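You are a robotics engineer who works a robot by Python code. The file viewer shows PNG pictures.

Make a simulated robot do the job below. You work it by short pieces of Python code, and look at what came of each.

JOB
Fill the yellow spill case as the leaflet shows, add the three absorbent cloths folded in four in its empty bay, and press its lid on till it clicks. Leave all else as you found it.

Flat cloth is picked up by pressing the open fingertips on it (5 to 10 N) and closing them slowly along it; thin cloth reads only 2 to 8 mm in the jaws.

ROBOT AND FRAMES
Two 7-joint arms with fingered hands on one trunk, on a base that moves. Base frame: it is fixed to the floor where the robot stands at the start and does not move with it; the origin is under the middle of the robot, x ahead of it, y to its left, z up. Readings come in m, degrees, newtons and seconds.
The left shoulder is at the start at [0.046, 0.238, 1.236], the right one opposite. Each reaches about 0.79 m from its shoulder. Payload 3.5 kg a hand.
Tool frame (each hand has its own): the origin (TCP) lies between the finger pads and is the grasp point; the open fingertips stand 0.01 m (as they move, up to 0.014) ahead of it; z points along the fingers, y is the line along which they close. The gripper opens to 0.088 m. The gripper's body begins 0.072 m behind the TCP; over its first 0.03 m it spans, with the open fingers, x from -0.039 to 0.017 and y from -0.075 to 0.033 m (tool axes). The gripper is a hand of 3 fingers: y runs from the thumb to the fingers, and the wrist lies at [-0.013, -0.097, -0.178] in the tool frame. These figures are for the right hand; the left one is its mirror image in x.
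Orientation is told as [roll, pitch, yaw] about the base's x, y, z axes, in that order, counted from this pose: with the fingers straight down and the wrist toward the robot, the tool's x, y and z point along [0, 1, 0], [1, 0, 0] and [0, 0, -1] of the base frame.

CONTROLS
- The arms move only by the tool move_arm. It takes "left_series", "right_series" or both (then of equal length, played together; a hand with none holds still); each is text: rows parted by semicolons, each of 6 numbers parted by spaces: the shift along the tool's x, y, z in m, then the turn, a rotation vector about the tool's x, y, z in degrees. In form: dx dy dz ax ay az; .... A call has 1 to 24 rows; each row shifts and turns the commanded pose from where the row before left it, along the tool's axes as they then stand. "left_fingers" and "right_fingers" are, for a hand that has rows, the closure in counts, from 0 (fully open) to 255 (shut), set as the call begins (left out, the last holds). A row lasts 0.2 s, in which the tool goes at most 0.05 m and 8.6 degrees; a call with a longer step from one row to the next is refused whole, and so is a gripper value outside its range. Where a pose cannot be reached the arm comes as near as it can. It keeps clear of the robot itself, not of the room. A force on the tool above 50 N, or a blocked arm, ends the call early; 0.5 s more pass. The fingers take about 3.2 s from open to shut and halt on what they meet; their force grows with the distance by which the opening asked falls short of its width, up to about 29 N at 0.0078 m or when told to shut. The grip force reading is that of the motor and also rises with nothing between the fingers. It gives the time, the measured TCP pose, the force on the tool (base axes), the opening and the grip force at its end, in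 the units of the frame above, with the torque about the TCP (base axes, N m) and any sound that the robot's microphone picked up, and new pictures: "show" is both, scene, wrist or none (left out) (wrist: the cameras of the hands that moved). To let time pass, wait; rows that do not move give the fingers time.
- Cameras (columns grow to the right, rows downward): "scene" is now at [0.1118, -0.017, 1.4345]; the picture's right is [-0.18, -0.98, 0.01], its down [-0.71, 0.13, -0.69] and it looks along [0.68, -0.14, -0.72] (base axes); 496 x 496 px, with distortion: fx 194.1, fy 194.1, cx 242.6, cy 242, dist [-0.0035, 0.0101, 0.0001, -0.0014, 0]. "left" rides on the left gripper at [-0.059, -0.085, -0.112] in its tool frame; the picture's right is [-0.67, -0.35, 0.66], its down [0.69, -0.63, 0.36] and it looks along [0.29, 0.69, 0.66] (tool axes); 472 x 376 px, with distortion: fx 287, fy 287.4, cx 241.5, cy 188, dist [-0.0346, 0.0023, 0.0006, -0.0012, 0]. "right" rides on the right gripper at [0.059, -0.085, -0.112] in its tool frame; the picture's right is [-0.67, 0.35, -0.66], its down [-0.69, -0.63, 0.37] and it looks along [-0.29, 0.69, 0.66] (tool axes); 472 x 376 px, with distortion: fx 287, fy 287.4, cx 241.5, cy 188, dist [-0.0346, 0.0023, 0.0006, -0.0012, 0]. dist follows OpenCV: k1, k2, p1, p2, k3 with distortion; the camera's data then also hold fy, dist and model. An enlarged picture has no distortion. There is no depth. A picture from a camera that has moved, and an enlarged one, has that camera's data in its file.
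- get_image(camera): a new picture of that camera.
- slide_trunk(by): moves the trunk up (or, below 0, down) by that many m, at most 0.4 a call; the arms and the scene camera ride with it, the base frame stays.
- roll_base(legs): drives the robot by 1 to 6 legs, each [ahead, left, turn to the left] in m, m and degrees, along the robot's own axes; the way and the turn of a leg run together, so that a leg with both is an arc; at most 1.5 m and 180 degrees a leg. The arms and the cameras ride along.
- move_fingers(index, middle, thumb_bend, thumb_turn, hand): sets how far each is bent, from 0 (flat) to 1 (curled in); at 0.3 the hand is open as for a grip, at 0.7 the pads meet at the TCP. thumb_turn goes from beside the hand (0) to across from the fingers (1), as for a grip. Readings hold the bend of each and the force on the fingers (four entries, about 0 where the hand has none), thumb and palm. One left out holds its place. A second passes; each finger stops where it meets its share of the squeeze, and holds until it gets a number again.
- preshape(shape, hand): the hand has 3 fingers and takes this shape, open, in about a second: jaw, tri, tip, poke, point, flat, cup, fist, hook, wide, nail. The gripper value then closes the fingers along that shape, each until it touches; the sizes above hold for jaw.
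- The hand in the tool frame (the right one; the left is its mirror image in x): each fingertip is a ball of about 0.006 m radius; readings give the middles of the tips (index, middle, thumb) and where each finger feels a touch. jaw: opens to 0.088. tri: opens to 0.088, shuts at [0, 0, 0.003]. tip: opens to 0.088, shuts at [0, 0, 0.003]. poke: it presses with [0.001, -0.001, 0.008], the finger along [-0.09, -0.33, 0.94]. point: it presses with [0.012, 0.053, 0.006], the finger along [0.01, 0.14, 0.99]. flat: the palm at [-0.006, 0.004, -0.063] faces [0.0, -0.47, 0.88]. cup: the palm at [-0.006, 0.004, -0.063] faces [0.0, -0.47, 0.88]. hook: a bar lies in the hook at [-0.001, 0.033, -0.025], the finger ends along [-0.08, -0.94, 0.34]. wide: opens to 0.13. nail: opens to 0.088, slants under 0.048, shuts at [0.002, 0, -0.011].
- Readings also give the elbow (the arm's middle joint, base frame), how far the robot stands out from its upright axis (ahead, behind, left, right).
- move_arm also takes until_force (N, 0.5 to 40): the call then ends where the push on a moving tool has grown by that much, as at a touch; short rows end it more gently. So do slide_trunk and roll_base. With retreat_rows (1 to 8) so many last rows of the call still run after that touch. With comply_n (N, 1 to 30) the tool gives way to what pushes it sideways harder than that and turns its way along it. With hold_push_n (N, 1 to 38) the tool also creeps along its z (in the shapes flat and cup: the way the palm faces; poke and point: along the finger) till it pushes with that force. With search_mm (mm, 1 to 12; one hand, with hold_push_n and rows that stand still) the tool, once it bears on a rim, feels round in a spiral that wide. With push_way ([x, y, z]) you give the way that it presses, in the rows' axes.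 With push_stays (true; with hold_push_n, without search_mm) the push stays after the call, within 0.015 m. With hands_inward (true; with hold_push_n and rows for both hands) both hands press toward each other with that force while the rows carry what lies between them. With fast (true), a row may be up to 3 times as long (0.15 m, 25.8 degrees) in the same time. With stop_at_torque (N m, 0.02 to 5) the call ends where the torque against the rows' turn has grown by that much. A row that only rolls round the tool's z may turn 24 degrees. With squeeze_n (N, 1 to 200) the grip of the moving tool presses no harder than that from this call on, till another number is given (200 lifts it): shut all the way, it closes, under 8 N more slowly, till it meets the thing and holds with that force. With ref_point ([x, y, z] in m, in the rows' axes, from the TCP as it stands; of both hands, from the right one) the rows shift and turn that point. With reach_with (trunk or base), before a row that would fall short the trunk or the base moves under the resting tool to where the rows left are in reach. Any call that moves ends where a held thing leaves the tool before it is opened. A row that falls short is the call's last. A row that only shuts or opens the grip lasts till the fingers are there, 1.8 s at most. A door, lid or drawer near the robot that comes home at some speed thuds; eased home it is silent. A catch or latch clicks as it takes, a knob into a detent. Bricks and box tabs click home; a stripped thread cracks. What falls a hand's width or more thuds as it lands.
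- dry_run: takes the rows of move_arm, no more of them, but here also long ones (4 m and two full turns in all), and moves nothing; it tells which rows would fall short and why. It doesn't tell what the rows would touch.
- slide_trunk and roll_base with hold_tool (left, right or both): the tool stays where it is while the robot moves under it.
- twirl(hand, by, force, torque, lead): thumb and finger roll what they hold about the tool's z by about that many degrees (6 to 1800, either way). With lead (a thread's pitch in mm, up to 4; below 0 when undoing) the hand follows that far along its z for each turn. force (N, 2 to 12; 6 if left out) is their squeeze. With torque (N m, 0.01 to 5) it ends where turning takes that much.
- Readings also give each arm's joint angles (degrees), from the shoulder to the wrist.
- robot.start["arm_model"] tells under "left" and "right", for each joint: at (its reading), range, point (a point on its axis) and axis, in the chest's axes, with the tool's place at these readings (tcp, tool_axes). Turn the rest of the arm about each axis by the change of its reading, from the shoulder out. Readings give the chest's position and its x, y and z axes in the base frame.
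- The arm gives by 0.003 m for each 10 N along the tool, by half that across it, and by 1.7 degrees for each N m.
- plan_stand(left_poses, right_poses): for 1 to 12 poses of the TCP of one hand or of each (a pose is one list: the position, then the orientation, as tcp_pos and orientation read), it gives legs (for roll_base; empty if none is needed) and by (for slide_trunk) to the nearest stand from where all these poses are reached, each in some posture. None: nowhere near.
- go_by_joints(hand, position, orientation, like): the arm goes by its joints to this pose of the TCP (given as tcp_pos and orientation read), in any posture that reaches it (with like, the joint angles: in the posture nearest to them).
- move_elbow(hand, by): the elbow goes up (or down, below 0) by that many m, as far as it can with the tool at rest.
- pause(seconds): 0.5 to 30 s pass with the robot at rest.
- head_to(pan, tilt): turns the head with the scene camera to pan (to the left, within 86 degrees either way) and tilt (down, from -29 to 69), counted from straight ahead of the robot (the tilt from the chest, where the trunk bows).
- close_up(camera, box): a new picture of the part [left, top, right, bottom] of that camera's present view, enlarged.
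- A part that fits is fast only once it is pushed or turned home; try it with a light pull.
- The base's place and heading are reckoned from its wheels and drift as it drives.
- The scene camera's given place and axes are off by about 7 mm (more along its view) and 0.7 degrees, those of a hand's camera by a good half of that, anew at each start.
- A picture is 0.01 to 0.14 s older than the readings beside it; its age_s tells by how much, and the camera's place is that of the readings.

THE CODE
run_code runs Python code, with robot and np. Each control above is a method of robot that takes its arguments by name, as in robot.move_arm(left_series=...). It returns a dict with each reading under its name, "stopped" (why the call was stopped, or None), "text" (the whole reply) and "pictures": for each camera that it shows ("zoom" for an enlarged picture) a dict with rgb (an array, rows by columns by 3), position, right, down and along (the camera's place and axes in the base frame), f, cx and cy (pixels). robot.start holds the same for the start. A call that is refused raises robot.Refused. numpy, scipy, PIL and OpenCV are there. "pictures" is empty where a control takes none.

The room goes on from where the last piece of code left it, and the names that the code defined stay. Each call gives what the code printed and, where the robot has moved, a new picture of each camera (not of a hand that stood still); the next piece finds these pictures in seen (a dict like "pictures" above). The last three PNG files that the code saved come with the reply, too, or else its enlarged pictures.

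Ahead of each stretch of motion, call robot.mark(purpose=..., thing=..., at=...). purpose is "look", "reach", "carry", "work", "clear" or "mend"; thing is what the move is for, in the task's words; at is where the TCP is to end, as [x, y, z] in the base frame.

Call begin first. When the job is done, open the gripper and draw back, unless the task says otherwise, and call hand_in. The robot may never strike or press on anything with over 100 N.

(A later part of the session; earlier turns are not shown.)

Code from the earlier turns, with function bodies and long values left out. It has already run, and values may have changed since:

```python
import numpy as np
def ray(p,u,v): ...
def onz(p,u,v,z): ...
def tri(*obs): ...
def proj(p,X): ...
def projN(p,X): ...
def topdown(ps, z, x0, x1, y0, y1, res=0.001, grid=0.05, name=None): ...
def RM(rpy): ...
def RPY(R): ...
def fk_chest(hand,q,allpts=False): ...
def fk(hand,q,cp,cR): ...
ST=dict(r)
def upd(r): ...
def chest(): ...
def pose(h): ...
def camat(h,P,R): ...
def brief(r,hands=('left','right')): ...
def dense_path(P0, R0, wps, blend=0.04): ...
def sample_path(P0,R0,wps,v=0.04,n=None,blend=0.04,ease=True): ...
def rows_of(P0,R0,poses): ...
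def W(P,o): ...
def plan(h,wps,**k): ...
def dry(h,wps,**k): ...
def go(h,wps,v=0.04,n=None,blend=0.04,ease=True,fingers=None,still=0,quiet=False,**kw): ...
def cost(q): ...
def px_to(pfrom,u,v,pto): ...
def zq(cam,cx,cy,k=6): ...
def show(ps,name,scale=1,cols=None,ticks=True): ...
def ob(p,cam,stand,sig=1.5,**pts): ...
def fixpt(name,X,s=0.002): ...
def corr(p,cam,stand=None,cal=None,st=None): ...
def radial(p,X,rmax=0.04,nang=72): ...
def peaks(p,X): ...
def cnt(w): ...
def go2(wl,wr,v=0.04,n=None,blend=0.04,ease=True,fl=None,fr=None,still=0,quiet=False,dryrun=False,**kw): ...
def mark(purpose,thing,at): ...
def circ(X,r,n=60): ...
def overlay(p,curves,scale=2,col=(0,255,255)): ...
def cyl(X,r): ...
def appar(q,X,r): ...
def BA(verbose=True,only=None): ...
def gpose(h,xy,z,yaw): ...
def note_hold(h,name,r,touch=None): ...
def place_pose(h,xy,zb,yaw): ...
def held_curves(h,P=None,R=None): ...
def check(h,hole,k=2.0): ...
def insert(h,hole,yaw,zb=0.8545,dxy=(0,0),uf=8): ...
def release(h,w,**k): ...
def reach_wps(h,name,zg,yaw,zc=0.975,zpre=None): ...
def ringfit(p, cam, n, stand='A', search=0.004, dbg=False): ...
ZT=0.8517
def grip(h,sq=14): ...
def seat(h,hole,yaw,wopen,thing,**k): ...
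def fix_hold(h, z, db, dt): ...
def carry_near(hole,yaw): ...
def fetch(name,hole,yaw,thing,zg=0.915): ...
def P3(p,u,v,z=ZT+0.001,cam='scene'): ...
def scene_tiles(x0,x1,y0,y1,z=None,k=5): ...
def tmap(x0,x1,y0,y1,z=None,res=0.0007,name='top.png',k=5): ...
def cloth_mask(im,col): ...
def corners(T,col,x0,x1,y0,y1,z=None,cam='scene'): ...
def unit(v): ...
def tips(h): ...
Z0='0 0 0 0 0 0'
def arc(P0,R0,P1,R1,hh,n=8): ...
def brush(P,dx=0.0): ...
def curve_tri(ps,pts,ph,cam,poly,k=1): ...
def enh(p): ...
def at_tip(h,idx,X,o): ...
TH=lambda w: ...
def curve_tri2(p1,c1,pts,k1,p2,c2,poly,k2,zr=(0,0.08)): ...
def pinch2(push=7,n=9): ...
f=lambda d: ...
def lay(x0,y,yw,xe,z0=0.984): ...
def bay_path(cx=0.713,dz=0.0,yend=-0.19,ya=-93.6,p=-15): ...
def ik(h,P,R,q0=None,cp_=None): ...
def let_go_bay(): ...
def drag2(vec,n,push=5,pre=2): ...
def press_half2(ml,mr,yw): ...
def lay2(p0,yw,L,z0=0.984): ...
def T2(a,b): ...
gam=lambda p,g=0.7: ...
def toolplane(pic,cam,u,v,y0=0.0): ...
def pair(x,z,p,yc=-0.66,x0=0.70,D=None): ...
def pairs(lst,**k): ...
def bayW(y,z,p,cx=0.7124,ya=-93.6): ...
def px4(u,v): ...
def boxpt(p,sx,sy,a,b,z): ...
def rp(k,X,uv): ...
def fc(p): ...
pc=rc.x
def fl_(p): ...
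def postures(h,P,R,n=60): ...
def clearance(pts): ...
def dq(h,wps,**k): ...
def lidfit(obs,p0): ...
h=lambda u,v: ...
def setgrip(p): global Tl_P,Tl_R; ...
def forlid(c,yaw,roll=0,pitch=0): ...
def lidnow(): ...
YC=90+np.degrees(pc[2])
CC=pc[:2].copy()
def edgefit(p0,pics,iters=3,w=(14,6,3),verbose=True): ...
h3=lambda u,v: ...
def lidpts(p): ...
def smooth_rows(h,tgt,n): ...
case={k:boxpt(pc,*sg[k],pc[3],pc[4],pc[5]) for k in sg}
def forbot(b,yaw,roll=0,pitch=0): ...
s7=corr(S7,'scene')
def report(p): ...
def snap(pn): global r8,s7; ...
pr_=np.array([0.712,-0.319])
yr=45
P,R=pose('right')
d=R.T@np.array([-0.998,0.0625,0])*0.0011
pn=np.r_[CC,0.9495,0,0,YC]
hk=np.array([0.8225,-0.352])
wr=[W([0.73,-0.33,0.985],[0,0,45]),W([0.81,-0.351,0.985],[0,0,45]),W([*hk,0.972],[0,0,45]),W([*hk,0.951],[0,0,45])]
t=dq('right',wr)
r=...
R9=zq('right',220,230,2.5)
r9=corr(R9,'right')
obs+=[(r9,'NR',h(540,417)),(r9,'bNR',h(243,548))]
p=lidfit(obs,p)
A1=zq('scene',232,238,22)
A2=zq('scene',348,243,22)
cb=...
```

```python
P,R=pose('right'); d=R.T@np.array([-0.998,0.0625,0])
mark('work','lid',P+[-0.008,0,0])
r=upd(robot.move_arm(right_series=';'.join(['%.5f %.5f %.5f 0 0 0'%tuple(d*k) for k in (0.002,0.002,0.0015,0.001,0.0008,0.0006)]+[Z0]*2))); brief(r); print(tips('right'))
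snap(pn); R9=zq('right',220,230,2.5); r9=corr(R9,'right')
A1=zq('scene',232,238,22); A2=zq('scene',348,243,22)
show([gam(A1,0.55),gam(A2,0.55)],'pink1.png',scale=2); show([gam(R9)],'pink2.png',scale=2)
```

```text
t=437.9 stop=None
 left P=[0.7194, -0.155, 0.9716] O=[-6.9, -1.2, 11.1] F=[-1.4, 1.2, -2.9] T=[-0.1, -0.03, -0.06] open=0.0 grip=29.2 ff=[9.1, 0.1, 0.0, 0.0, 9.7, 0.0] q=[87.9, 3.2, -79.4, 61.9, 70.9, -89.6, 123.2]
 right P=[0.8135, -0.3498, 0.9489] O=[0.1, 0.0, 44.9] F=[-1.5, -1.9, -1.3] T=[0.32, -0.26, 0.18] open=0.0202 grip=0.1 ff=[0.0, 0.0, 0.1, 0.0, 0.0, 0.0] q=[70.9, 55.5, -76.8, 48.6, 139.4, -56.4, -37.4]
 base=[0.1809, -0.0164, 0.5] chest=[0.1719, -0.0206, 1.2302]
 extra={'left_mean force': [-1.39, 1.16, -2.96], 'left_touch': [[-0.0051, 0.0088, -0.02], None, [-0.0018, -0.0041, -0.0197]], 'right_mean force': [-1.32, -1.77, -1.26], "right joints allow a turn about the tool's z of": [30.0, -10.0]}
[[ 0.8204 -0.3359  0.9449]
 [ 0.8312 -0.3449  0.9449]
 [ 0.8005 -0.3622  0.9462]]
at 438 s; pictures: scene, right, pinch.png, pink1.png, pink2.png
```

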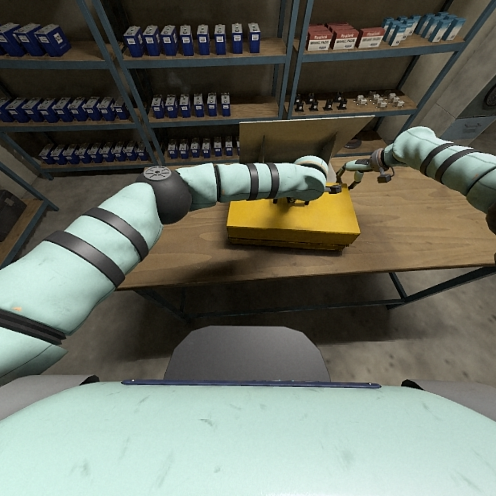

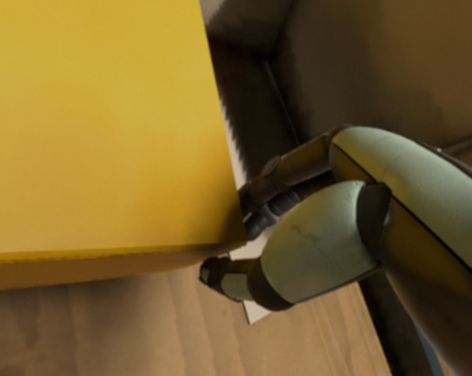

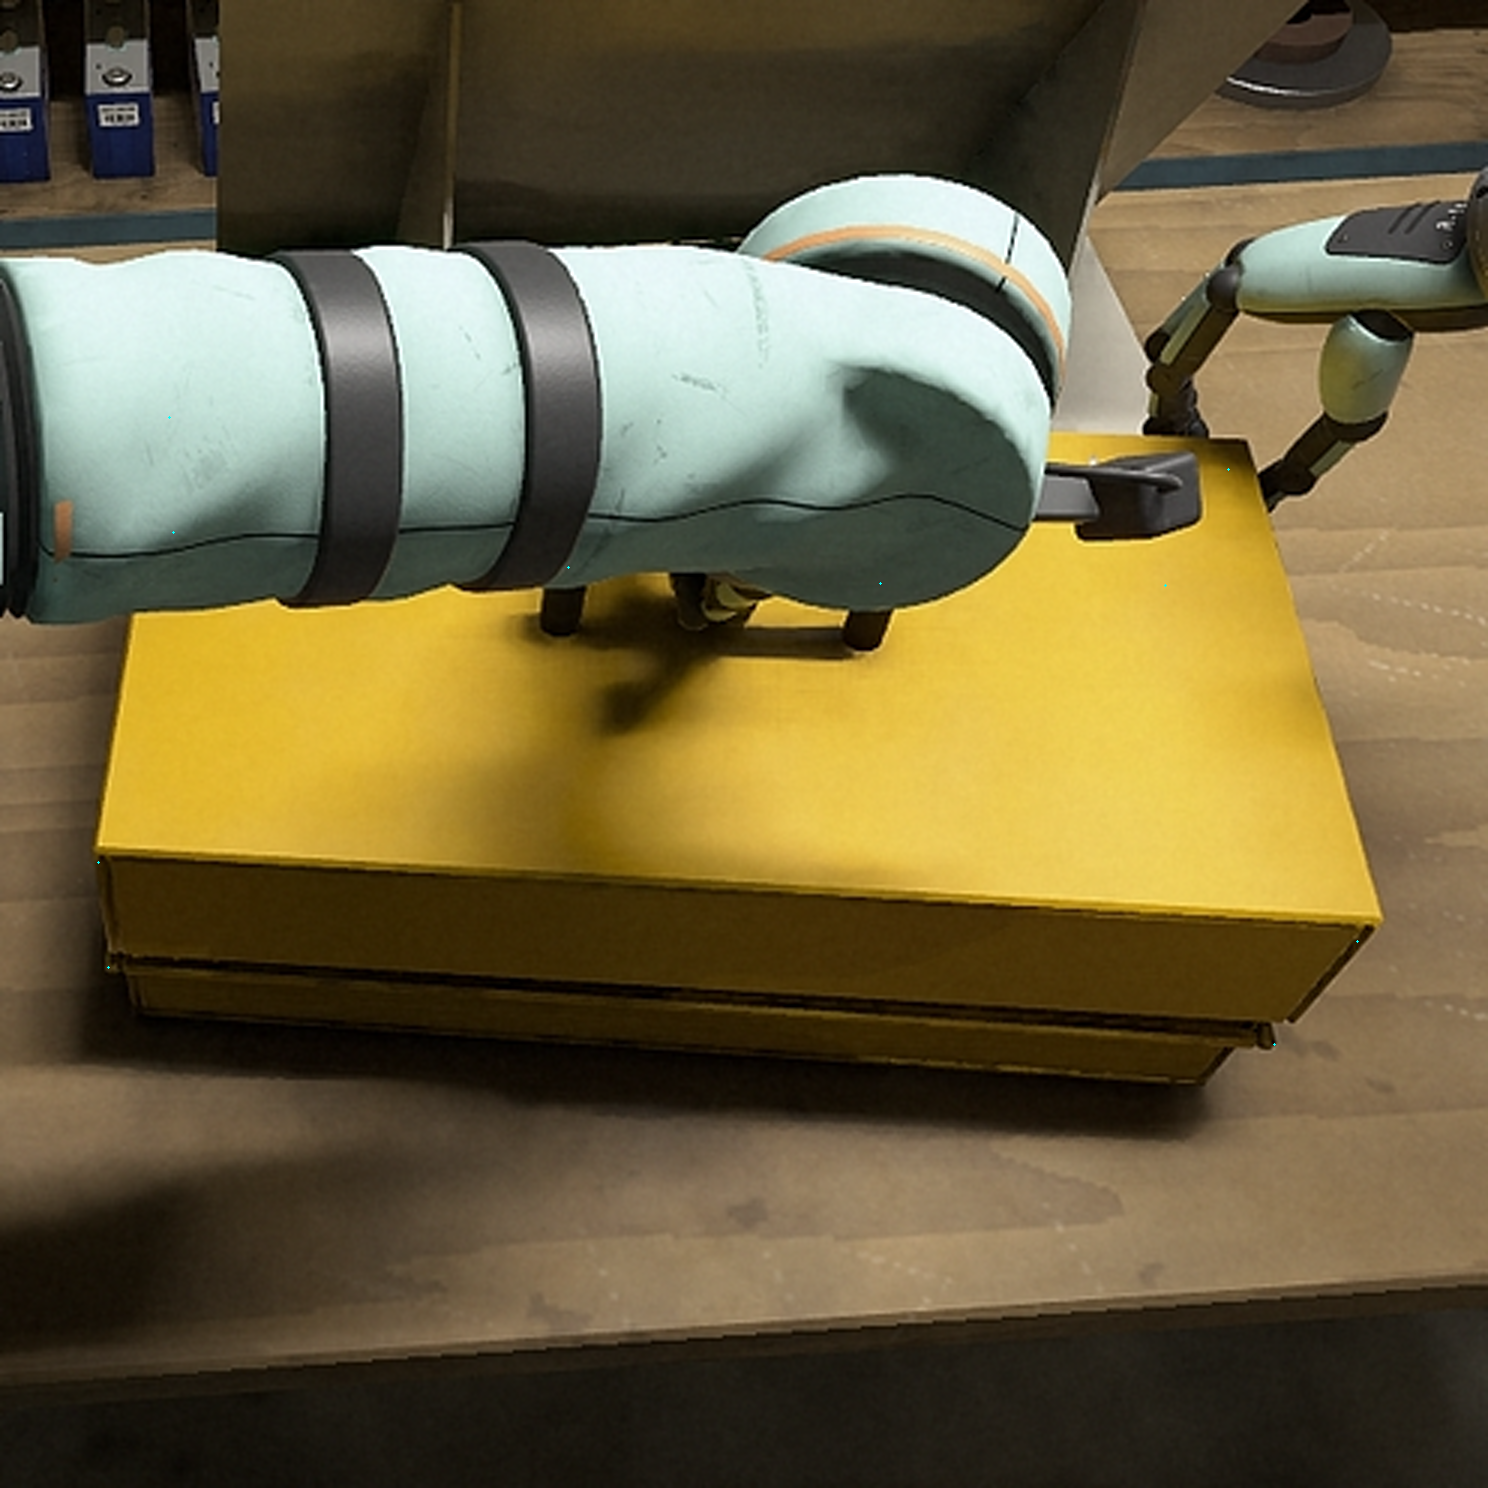

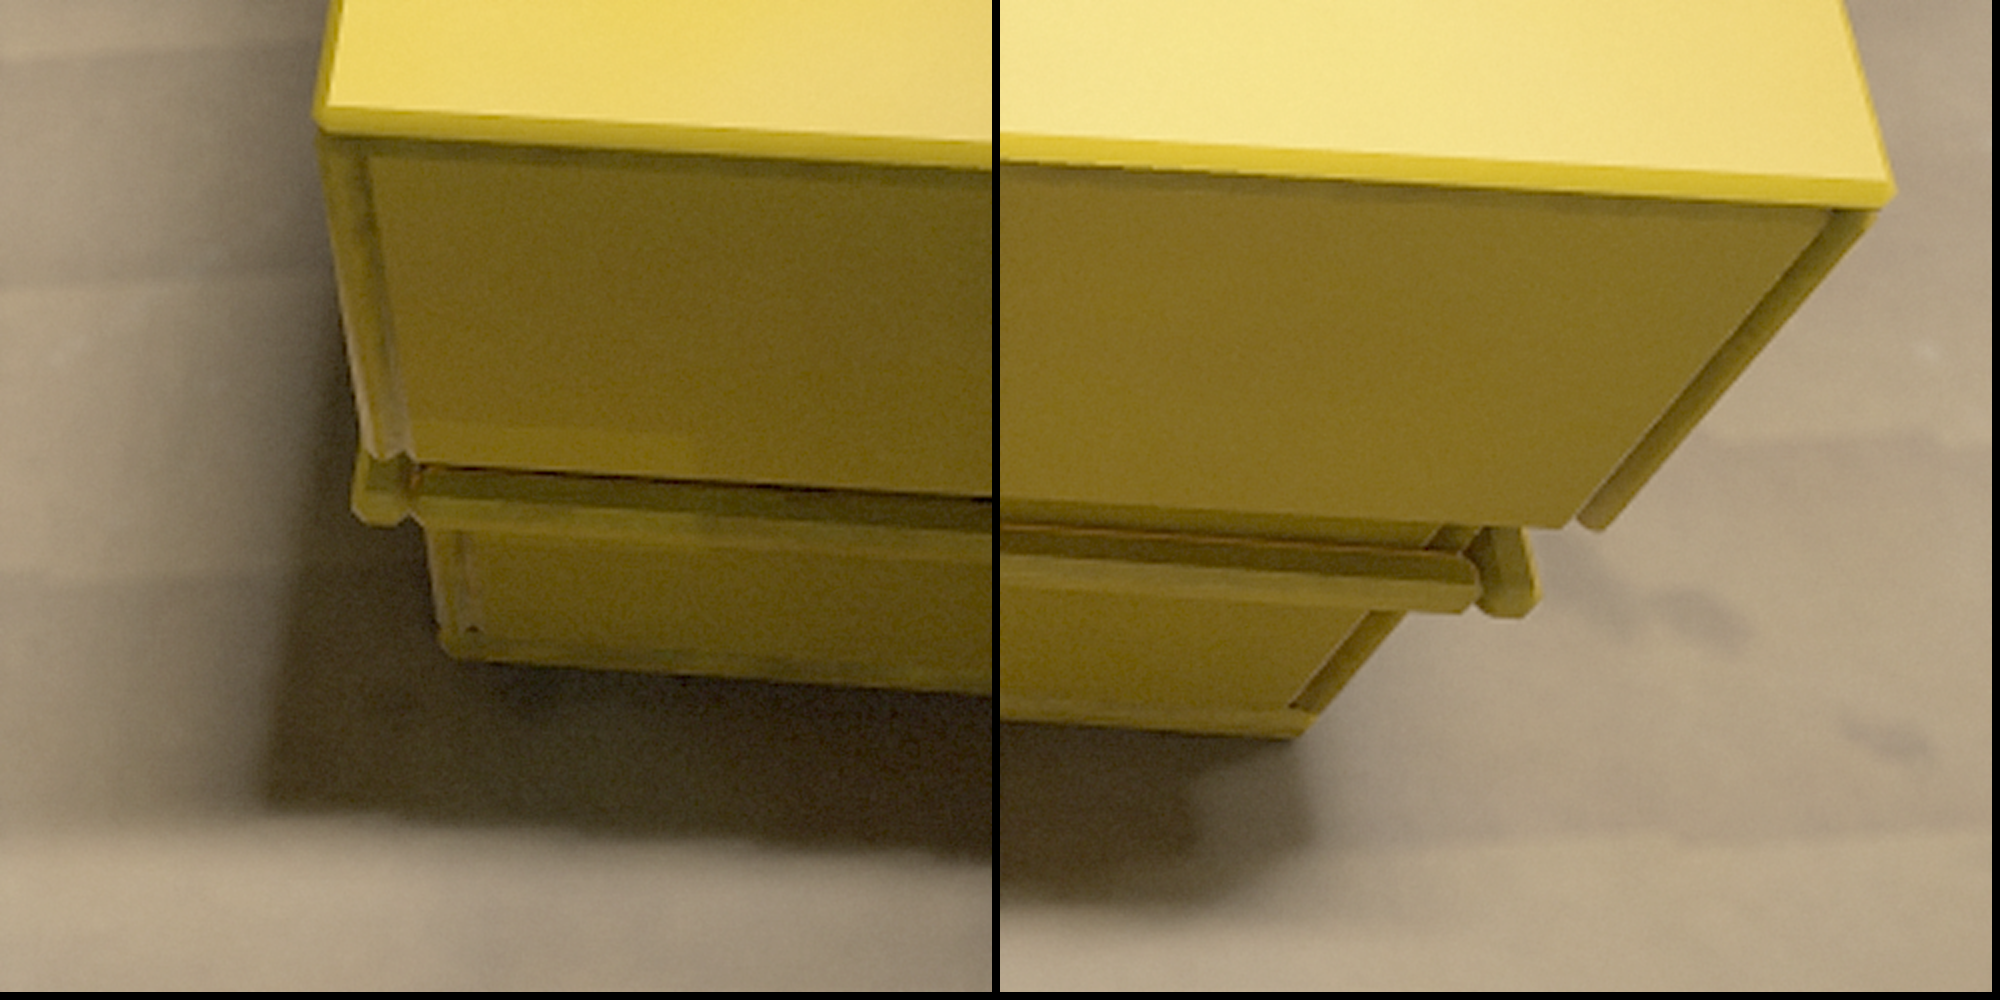

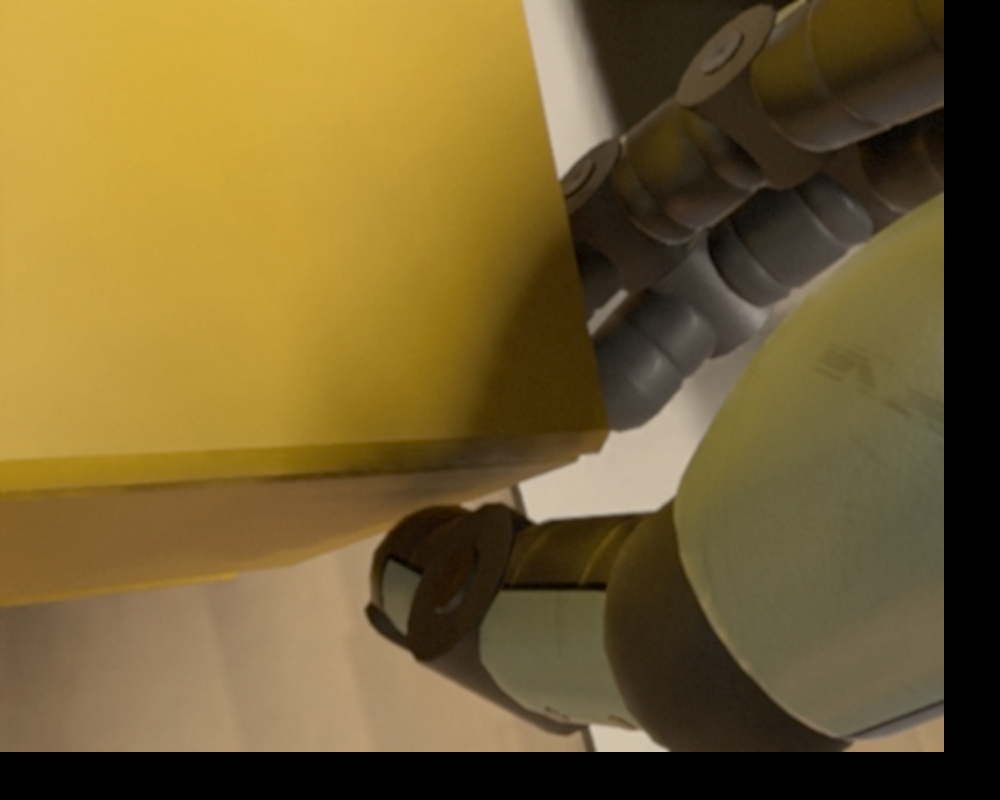

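```python
a1=corr(A1,'scene'); a2=corr(A2,'scene')
obs=[(a1,'FL',h(329,105)),(a1,'bFL',h(365,462)),(a2,'NL',h(884,179)),(a2,'bNL',h(602,531)),(s7,'NR',h3(1246,440)),(r9,'NR',h(606,428)),(r9,'bNR',h(294,566))]
p=lidfit(obs,p); report(p)
print(tips('left'),ST['left_finger forces'])
```

```text
lid [ 0.7202 -0.1541  0.9606] [-0.24  0.58 86.51] res mm [-0.3  0.1  0.1 -0.1  0.1  0.2  0.   0.1 -0.3 -0.   0.7  0.4 -0.3 -0.1]
  near-left  dx -0.4 dy -1.3 z 0.8986
  far-left   dx -0.4 dy -0.9 z 0.8995
  near-right dx 0.2 dy -1.3 z 0.9026
  far-right  dx 0.2 dy -0.9 z 0.9035
[[ 0.7203 -0.1606  0.9709]
 [ 0.7206 -0.1477  0.9691]
 [ 0.7209 -0.1541  0.9725]] [9.1, 0.1, 0.0, 0.0, 9.7, 0.0]
at 438 s; pictures: none, as the robot has not moved
```

```python
P,R=pose('left'); mark('work','lid',P+[0,0,-0.014])
rows=['%.5f %.5f %.5f 0 0 0'%tuple(R.T@np.array([0,dy,-dz])) for dy,dz in ((0.0005,0.001),(0.0003,0.002),(0,0.003),(0,0.003),(0,0.003),(0,0.002))]
r=upd(robot.move_arm(left_series=';'.join(rows+[Z0]*2),until_force=12)); brief(r); print(tips('left'))
print([l for l in r['text'].split('\n') if 'sound' in l.lower() or 'click' in l.lower()])
A1=zq('scene',232,238,22); A2=zq('scene',348,243,22); R9=zq('right',220,230,2.5); r9=corr(R9,'right')
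show([gam(A1,0.55),gam(A2,0.55)],'pink1.png',scale=2); show([gam(R9)],'pink2.png',scale=2)
```

```text
t=439.7 stop=None
 left P=[0.7192, -0.1542, 0.961] O=[-6.8, -1.4, 11.1] F=[0.2, 1.0, 5.9] T=[-0.18, 0.31, -0.05] open=0.0 grip=29.1 ff=[1.5, 0.0, 0.0, 0.1, 2.2, 0.0] q=[86.8, 2.6, -80.1, 60.8, 69.5, -88.2, 122.8]
 right P=[0.813, -0.3494, 0.9491] O=[0.1, 0.0, 44.9] F=[-1.3, -1.7, -1.2] T=[0.3, -0.24, 0.18] open=0.0202 grip=0.1 ff=[0.1, 0.0, 0.1, 0.1, 0.0, 0.0] q=[70.9, 55.3, -76.7, 48.2, 139.5, -56.5, -37.5]
 base=[0.1809, -0.0164, 0.5] chest=[0.1706, -0.0203, 1.2302]
 extra={'left_mean force': [0.62, 1.14, 5.91], 'left_touch': [[-0.0062, 0.0079, -0.0244], None, [-0.0026, -0.0041, -0.0232]], 'right_mean force': [-1.31, -1.86, -1.23], "left joints allow a turn about the tool's z of": [60.0, -20.0]}
[[ 0.7197 -0.1596  0.96  ]
 [ 0.7195 -0.1465  0.9592]
 [ 0.7207 -0.1533  0.9619]]
[]
at 440 s; pictures: scene, left, pink1.png, pink2.png
```

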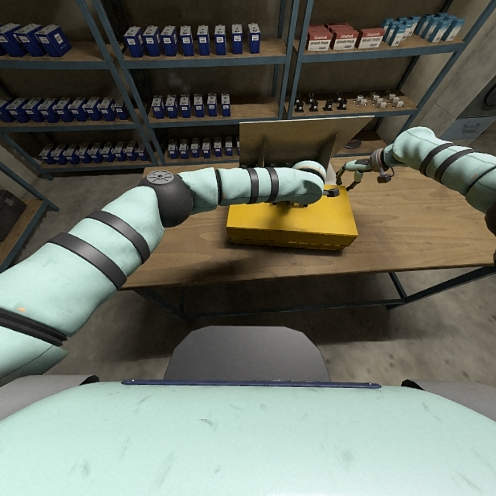

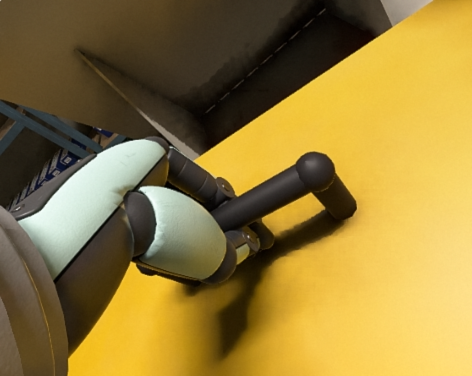

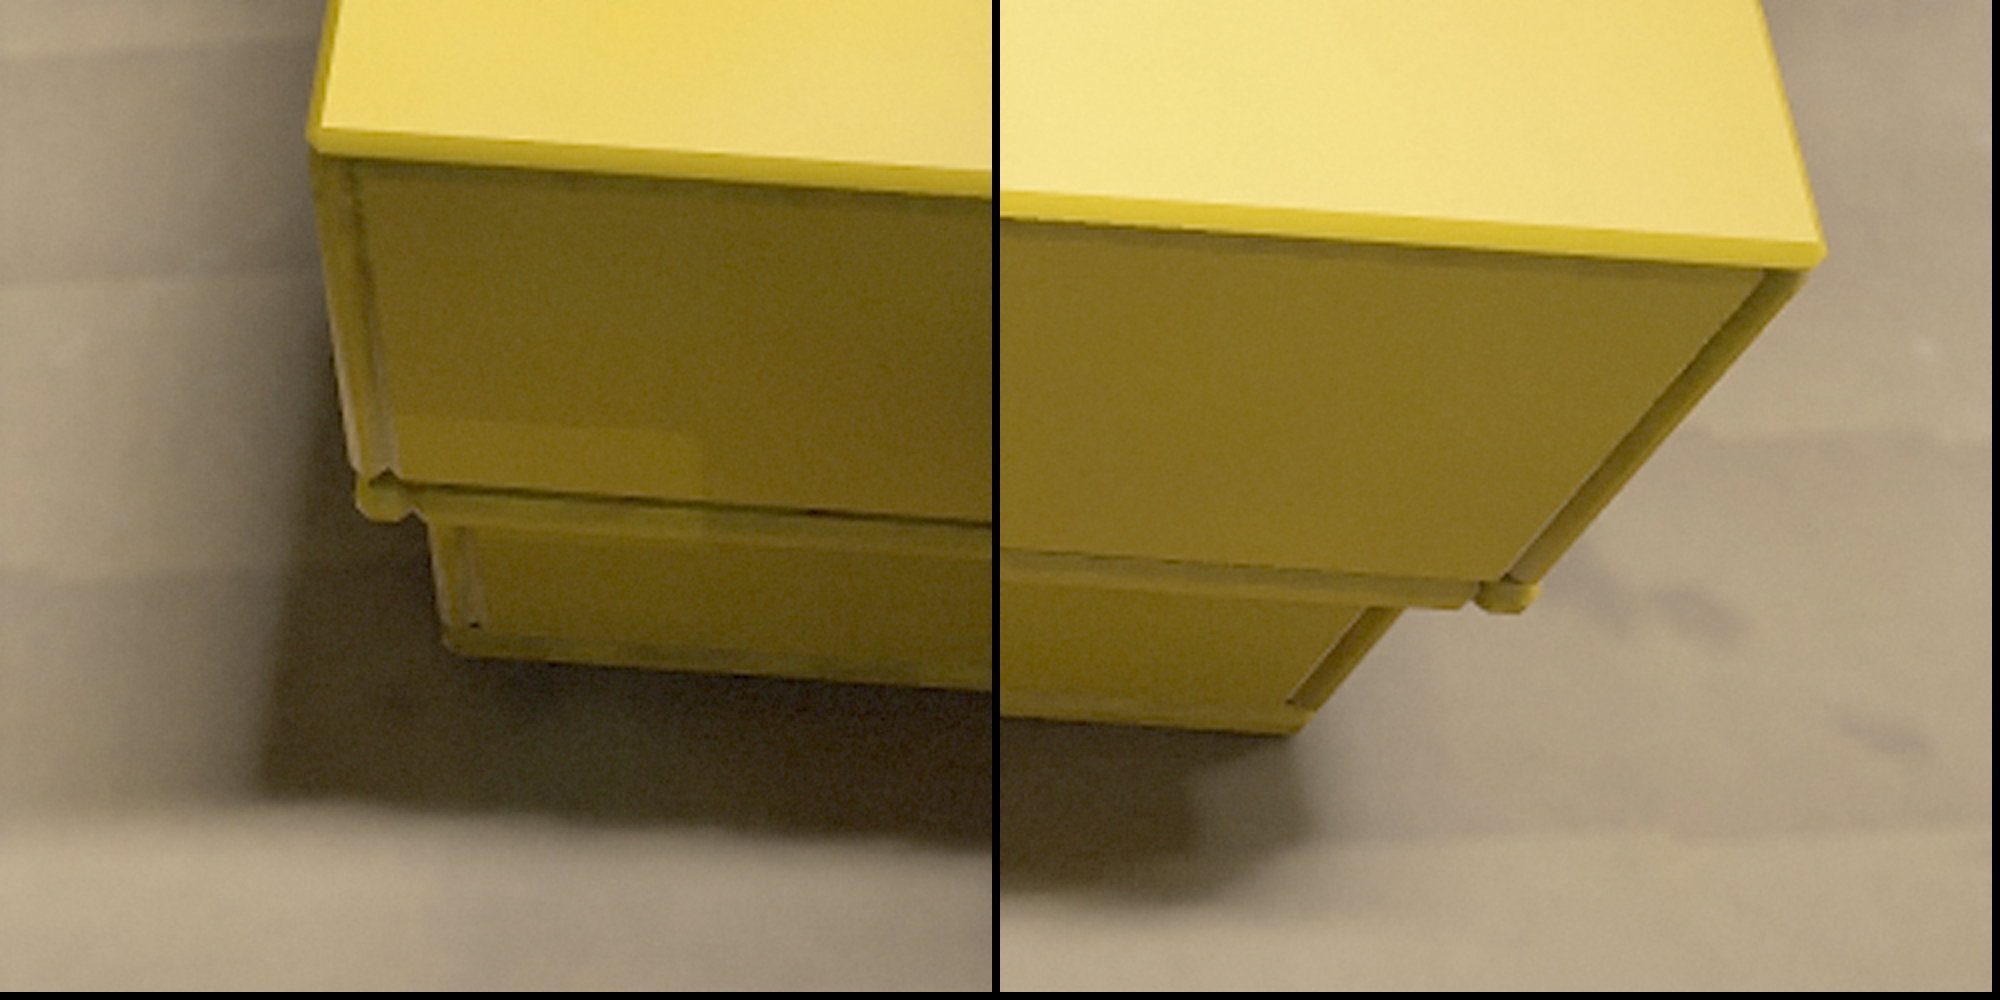

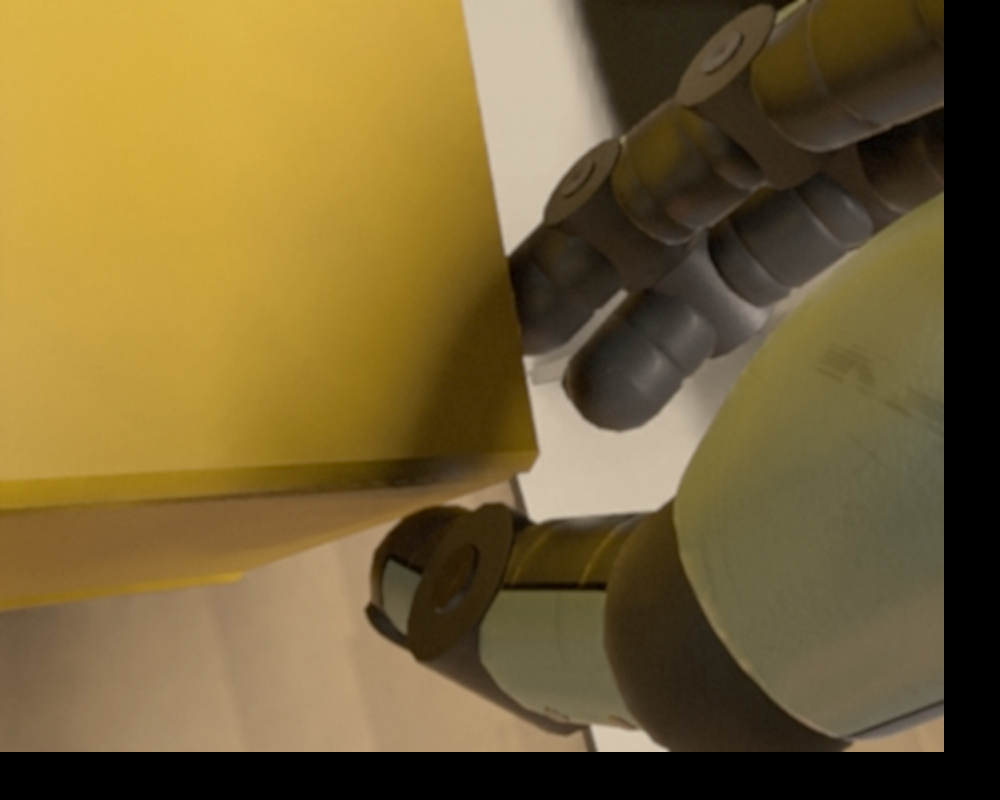

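```python
print(Z0)
print(pose('left')); print(pose('right'))
print(ST.keys())
```

```text
0 0 0 0 0 0
(array([ 0.7192, -0.1542,  0.961 ]), array([[-0.1883,  0.981 ,  0.0466],
       [ 0.9749,  0.1925, -0.1115],
       [-0.1184,  0.0244, -0.9927]]))
(array([ 0.813 , -0.3494,  0.9491]), array([[-0.7059,  0.7083, -0.0012],
       [ 0.7083,  0.7059,  0.0012],
       [ 0.0017, -0.    , -1.    ]]))
dict_keys(['stopped', 'text', 't', 'left_tcp_pos', 'left_orientation', 'left_ft_force', 'left_wrist_torque', 'left_opening', 'left_grip_force', 'left_shape', 'left_bend', 'left_finger forces', 'left_fingertips', 'left_joint angles', 'left_elbow', 'right_tcp_pos', 'right_orientation', 'right_ft_force', 'right_wrist_torque', 'right_opening', 'right_grip_force', 'right_shape', 'right_bend', 'right_finger forces', 'right_fingertips', 'right_joint angles', 'right_elbow', 'trunk travel left (down, up)', 'robot x, y, heading', 'stands out', 'chest position', 'chest axes', 'head pan, tilt', 'pictures', "left joints allow a turn about the tool's z of", "right joints allow a turn about the tool's z of", 'left_mean force', 'left_touch', 'right_mean force', 'right_touch', 'right hand out of reach, approached as far as the arm can'])
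at 440 s; pictures: none, as the robot has not moved
```

```python
p=robot.get_image(camera='scene')['pictures']['scene']
pl=robot.get_image(camera='left')['pictures']['left']
pr=robot.get_image(camera='right')['pictures']['right']
show([p,pl,pr],'a.png',scale=1.3)
show([zq('scene',290,240,3),zq('scene',232,238,12),zq('scene',348,243,12)],'b.png')
print(ST['text'])
```

```text
t: 439.7
left_tcp_pos: [0.7192, -0.1542, 0.961]
left_orientation: [-6.8, -1.4, 11.1]
left_ft_force: [0.2, 1.0, 5.9]
left_mean force: [0.62, 1.14, 5.91]
left_wrist_torque: [-0.18, 0.31, -0.05]
left_opening: 0.0
left_grip_force: 29.1
left_shape: jaw
left_bend: [0.72, 0.72, 0.73, 1.0]
left_finger forces: [1.5, 0.0, 0.0, 0.1, 2.2, 0.0]
left_fingertips: [[-0.0052, -0.0006, 0.0016], [0.0077, 0.0017, 0.0009], [0.0005, 0.0017, -0.0009]]
left_touch: [[-0.0062, 0.0079, -0.0244], -, [-0.0026, -0.0041, -0.0232]]
left_joint angles: [86.8, 2.6, -80.1, 60.8, 69.5, -88.2, 122.8]
left_elbow: [0.507, 0.125, 1.188]
right_tcp_pos: [0.813, -0.3494, 0.9491]
right_orientation: [0.1, 0.0, 44.9]
right_ft_force: [-1.3, -1.7, -1.2]
right_mean force: [-1.31, -1.86, -1.23]
right_wrist_torque: [0.3, -0.24, 0.18]
right_opening: 0.0202
right_grip_force: 0.1
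right_shape: jaw
right_bend: [0.61, 0.6, 0.61, 1.0]
right_finger forces: [0.1, 0.0, 0.1, 0.1, 0.0, 0.0]
right_fingertips: [[0.005, 0.0147, 0.004], [-0.009, 0.016, 0.004], [0.0004, -0.018, 0.0027]]
right_joint angles: [70.9, 55.3, -76.7, 48.2, 139.5, -56.5, -37.5]
right_elbow: [0.472, -0.43, 1.201]
left joints allow a turn about the tool's z of: [60.0, -20.0]
trunk travel left (down, up): [-0.306, 0.149]
robot x, y, heading: [0.1809, -0.0164, 0.5]
stands out: [0.68, 0.25, 0.31, 0.49]
chest position: [0.1706, -0.0203, 1.2302]
chest axes: [[0.9979, 0.0111, -0.0632], [-0.011, 0.9999, 0.0016], [0.0632, -0.0009, 0.998]]
head pan, tilt: [0.0, 54.9]
at 440 s; pictures: b.png
```

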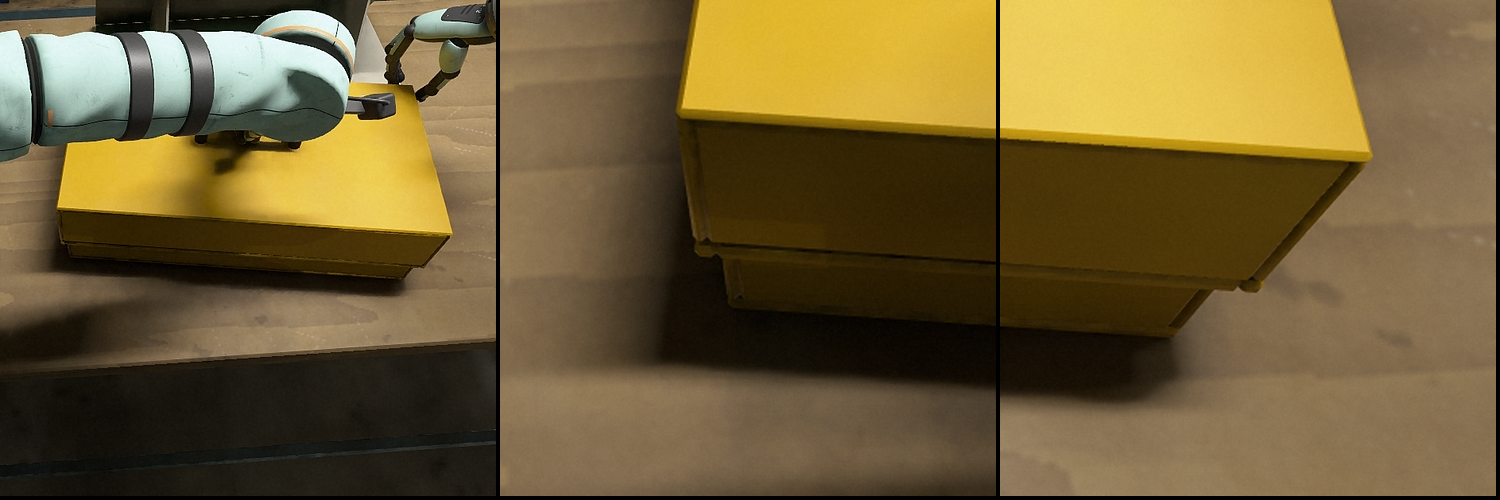

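View a.png

```text
The path a.png is not an absolute path, it should start with `/`. Maybe you meant /a.png?
```

```python
import os; print(os.getcwd())
show([p,pl,pr],'a.png',scale=1.3)
```

```text
/workdir/runs/start0
at 440 s; pictures: none, as the robot has not moved
```

View /workdir/runs/start0/a.png

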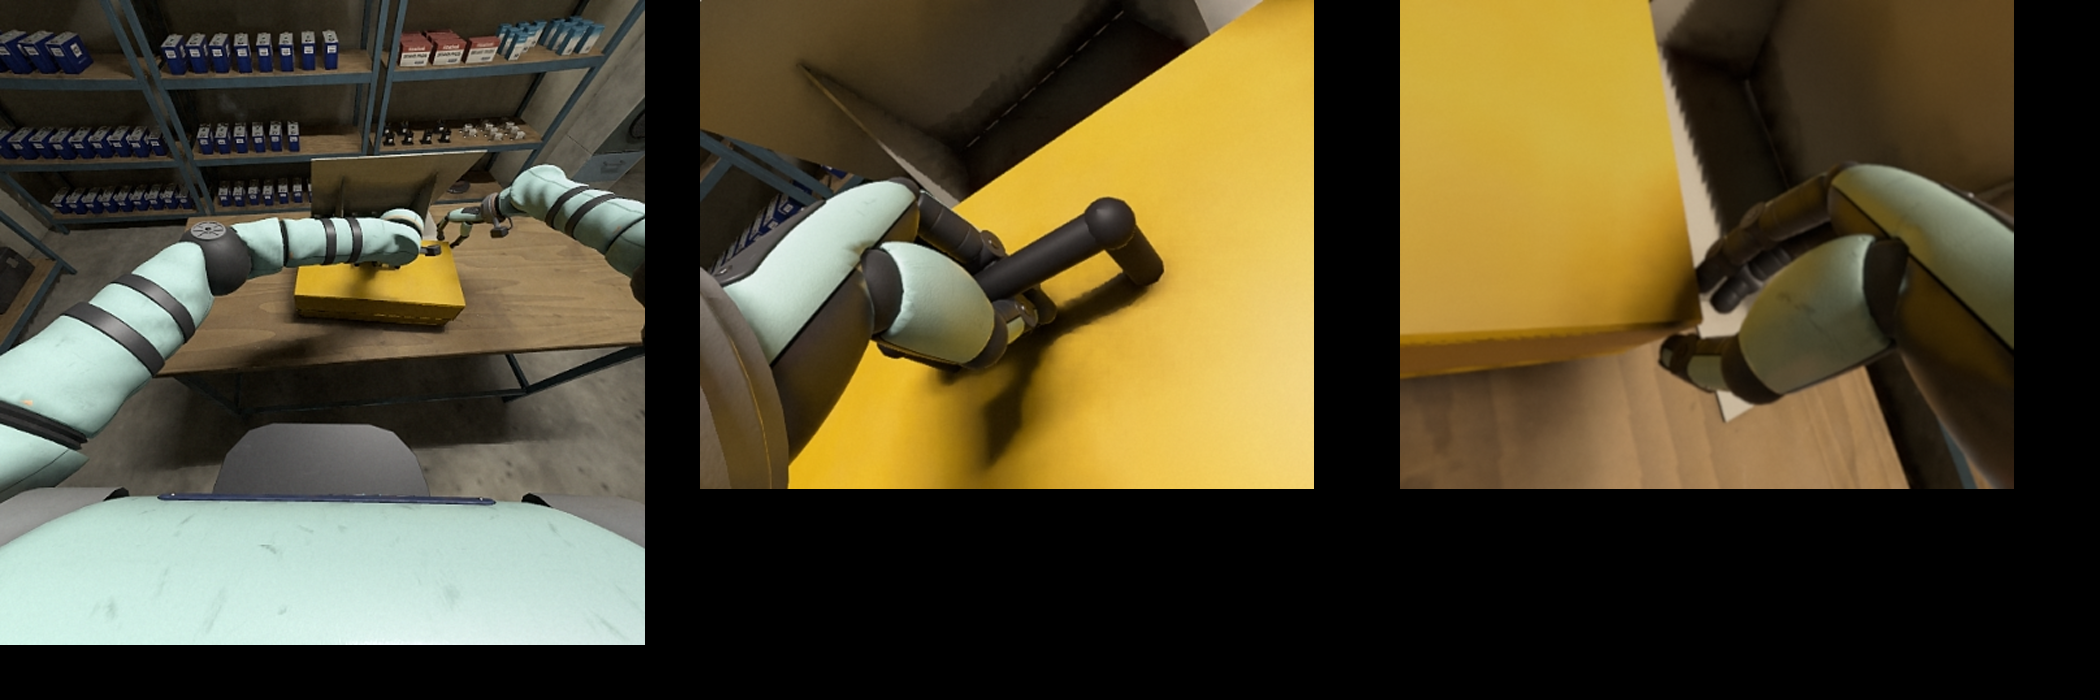

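```python
wp=[W([0.816,-0.356,0.99],[0,0,45]),W([0.76,-0.43,1.02],[0,0,45]),W([0.66,-0.47,1.02],[0,0,45])]
print(dq('right',wp))
mark('clear','lid',wp[-1][0])
r=go('right',wp,v=0.035)
P,R=pose('left')
mark('work','lid',P-[0,0,0.004])
r=upd(robot.move_arm(left_series='; '.join([Z0]*8),hold_push_n=18,push_way=list(R.T@np.array([0,0,-1.]))))
print(r['text'])
show([zq('scene',290,240,3),zq('scene',232,238,12),zq('scene',348,243,12)],'b.png')
```

```text
every row is in reach
t=442.7 stop=None
 right P=[0.6611, -0.4709, 1.0198] O=[0.1, 0.0, 44.9] F=[-1.9, -0.3, 0.2] T=[0.11, -0.26, -0.04] open=0.0202 grip=0.0 ff=[0.0, 0.1, 0.0, 0.0, 0.0, 0.1] q=[59.4, 93.5, -71.0, 84.5, 147.7, -56.1, -41.5]
 base=[0.1809, -0.0164, 0.5] chest=[0.1697, -0.021, 1.2307]
 extra={'left_touch': [[-0.0061, 0.0075, -0.0238], None, [-0.0024, -0.0036, -0.0227]], "right joints allow a turn about the tool's z of": [30.0, -60.0]}
t: 444.7
left_tcp_pos: [0.7193, -0.1549, 0.9598]
left_orientation: [-6.9, -1.6, 11.0]
left_ft_force: [2.0, -1.4, 14.0]
left_mean force: [2.04, -0.24, 12.89]
left_wrist_torque: [-0.15, 0.18, -0.08]
left_opening: 0.0
left_grip_force: 29.1
left_shape: jaw
left_bend: [0.72, 0.72, 0.74, 1.0]
left_finger forces: [1.1, 20.2, 0.0, 0.1, 3.0, 0.1]
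left_fingertips: [[-0.0055, -0.0008, 0.0022], [0.0095, 0.0012, -0.0007], [0.0013, 0.0031, -0.0014]]
left_touch: [[-0.0057, 0.0076, -0.0229], [0.0084, -0.0003, 0.0029], [-0.0023, -0.0038, -0.024]]
left_joint angles: [86.5, 2.4, -80.2, 60.3, 68.8, -87.6, 122.5]
left_elbow: [0.507, 0.124, 1.187]
right_tcp_pos: [0.6607, -0.4711, 1.0199]
right_orientation: [0.1, 0.0, 44.9]
right_ft_force: [-1.8, 0.0, 0.2]
right_mean force: [-1.79, -0.08, 0.3]
right_wrist_torque: [0.05, -0.25, -0.04]
right_opening: 0.0202
right_grip_force: 0.2
right_shape: jaw
right_bend: [0.61, 0.6, 0.61, 1.0]
right_finger forces: [0.1, 0.0, 0.0, 0.1, 0.1, 0.0]
right_fingertips: [[0.005, 0.0147, 0.004], [-0.009, 0.016, 0.004], [0.0004, -0.018, 0.0027]]
right_joint angles: [59.4, 93.4, -71.0, 84.5, 147.6, -56.1, -41.5]
right_elbow: [0.322, -0.54, 1.277]
left joints allow a turn about the tool's z of: [60.0, -20.0]
trunk travel left (down, up): [-0.306, 0.149]
robot x, y, heading: [0.1809, -0.0164, 0.5]
stands out: [0.58, 0.25, 0.31, 0.6]
chest position: [0.1688, -0.0212, 1.2308]
chest axes: [[0.9981, 0.0111, -0.0613], [-0.0109, 0.9999, 0.0024], [0.0614, -0.0017, 0.9981]]
head pan, tilt: [0.0, 54.9]
at 445 s; pictures: scene, right, b.png
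```

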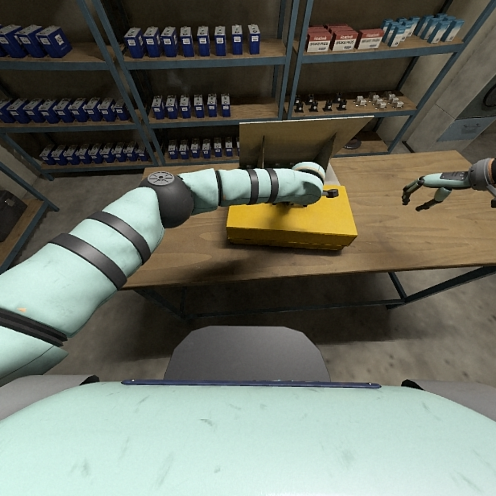

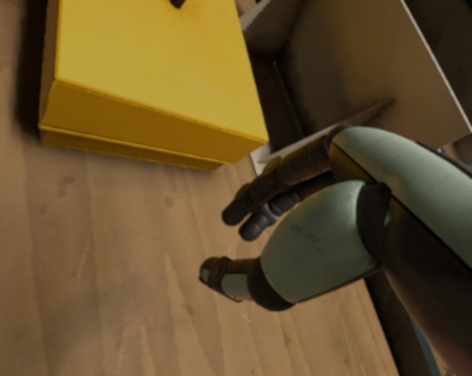

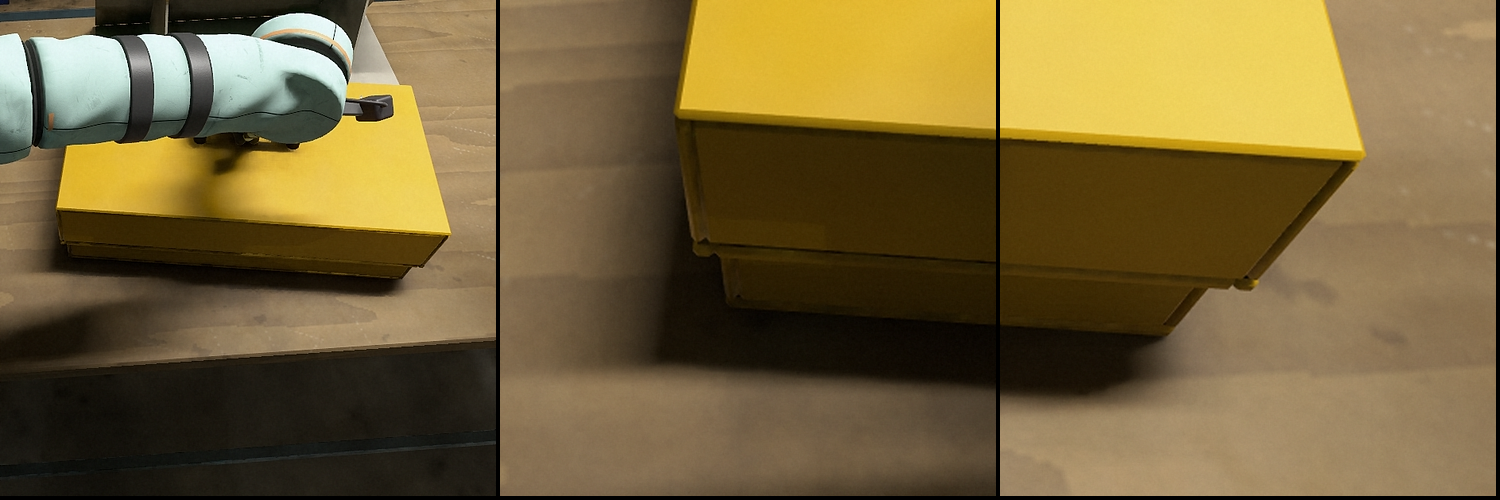

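```python
z1=zq('right',140,130,2); z2=zq('right',55,125,6); z3=zq('right',225,155,6)
show([gam(z1,0.7),gam(z2,0.7),gam(z3,0.7)],'b.png',scale=1.3)
show([gam(zq('scene',236,238,20),0.6),gam(zq('scene',290,243,20),0.6),gam(zq('scene',346,243,20),0.6)],'c.png',scale=1.3)
```

```text
at 445 s; pictures: none, as the robot has not moved
```

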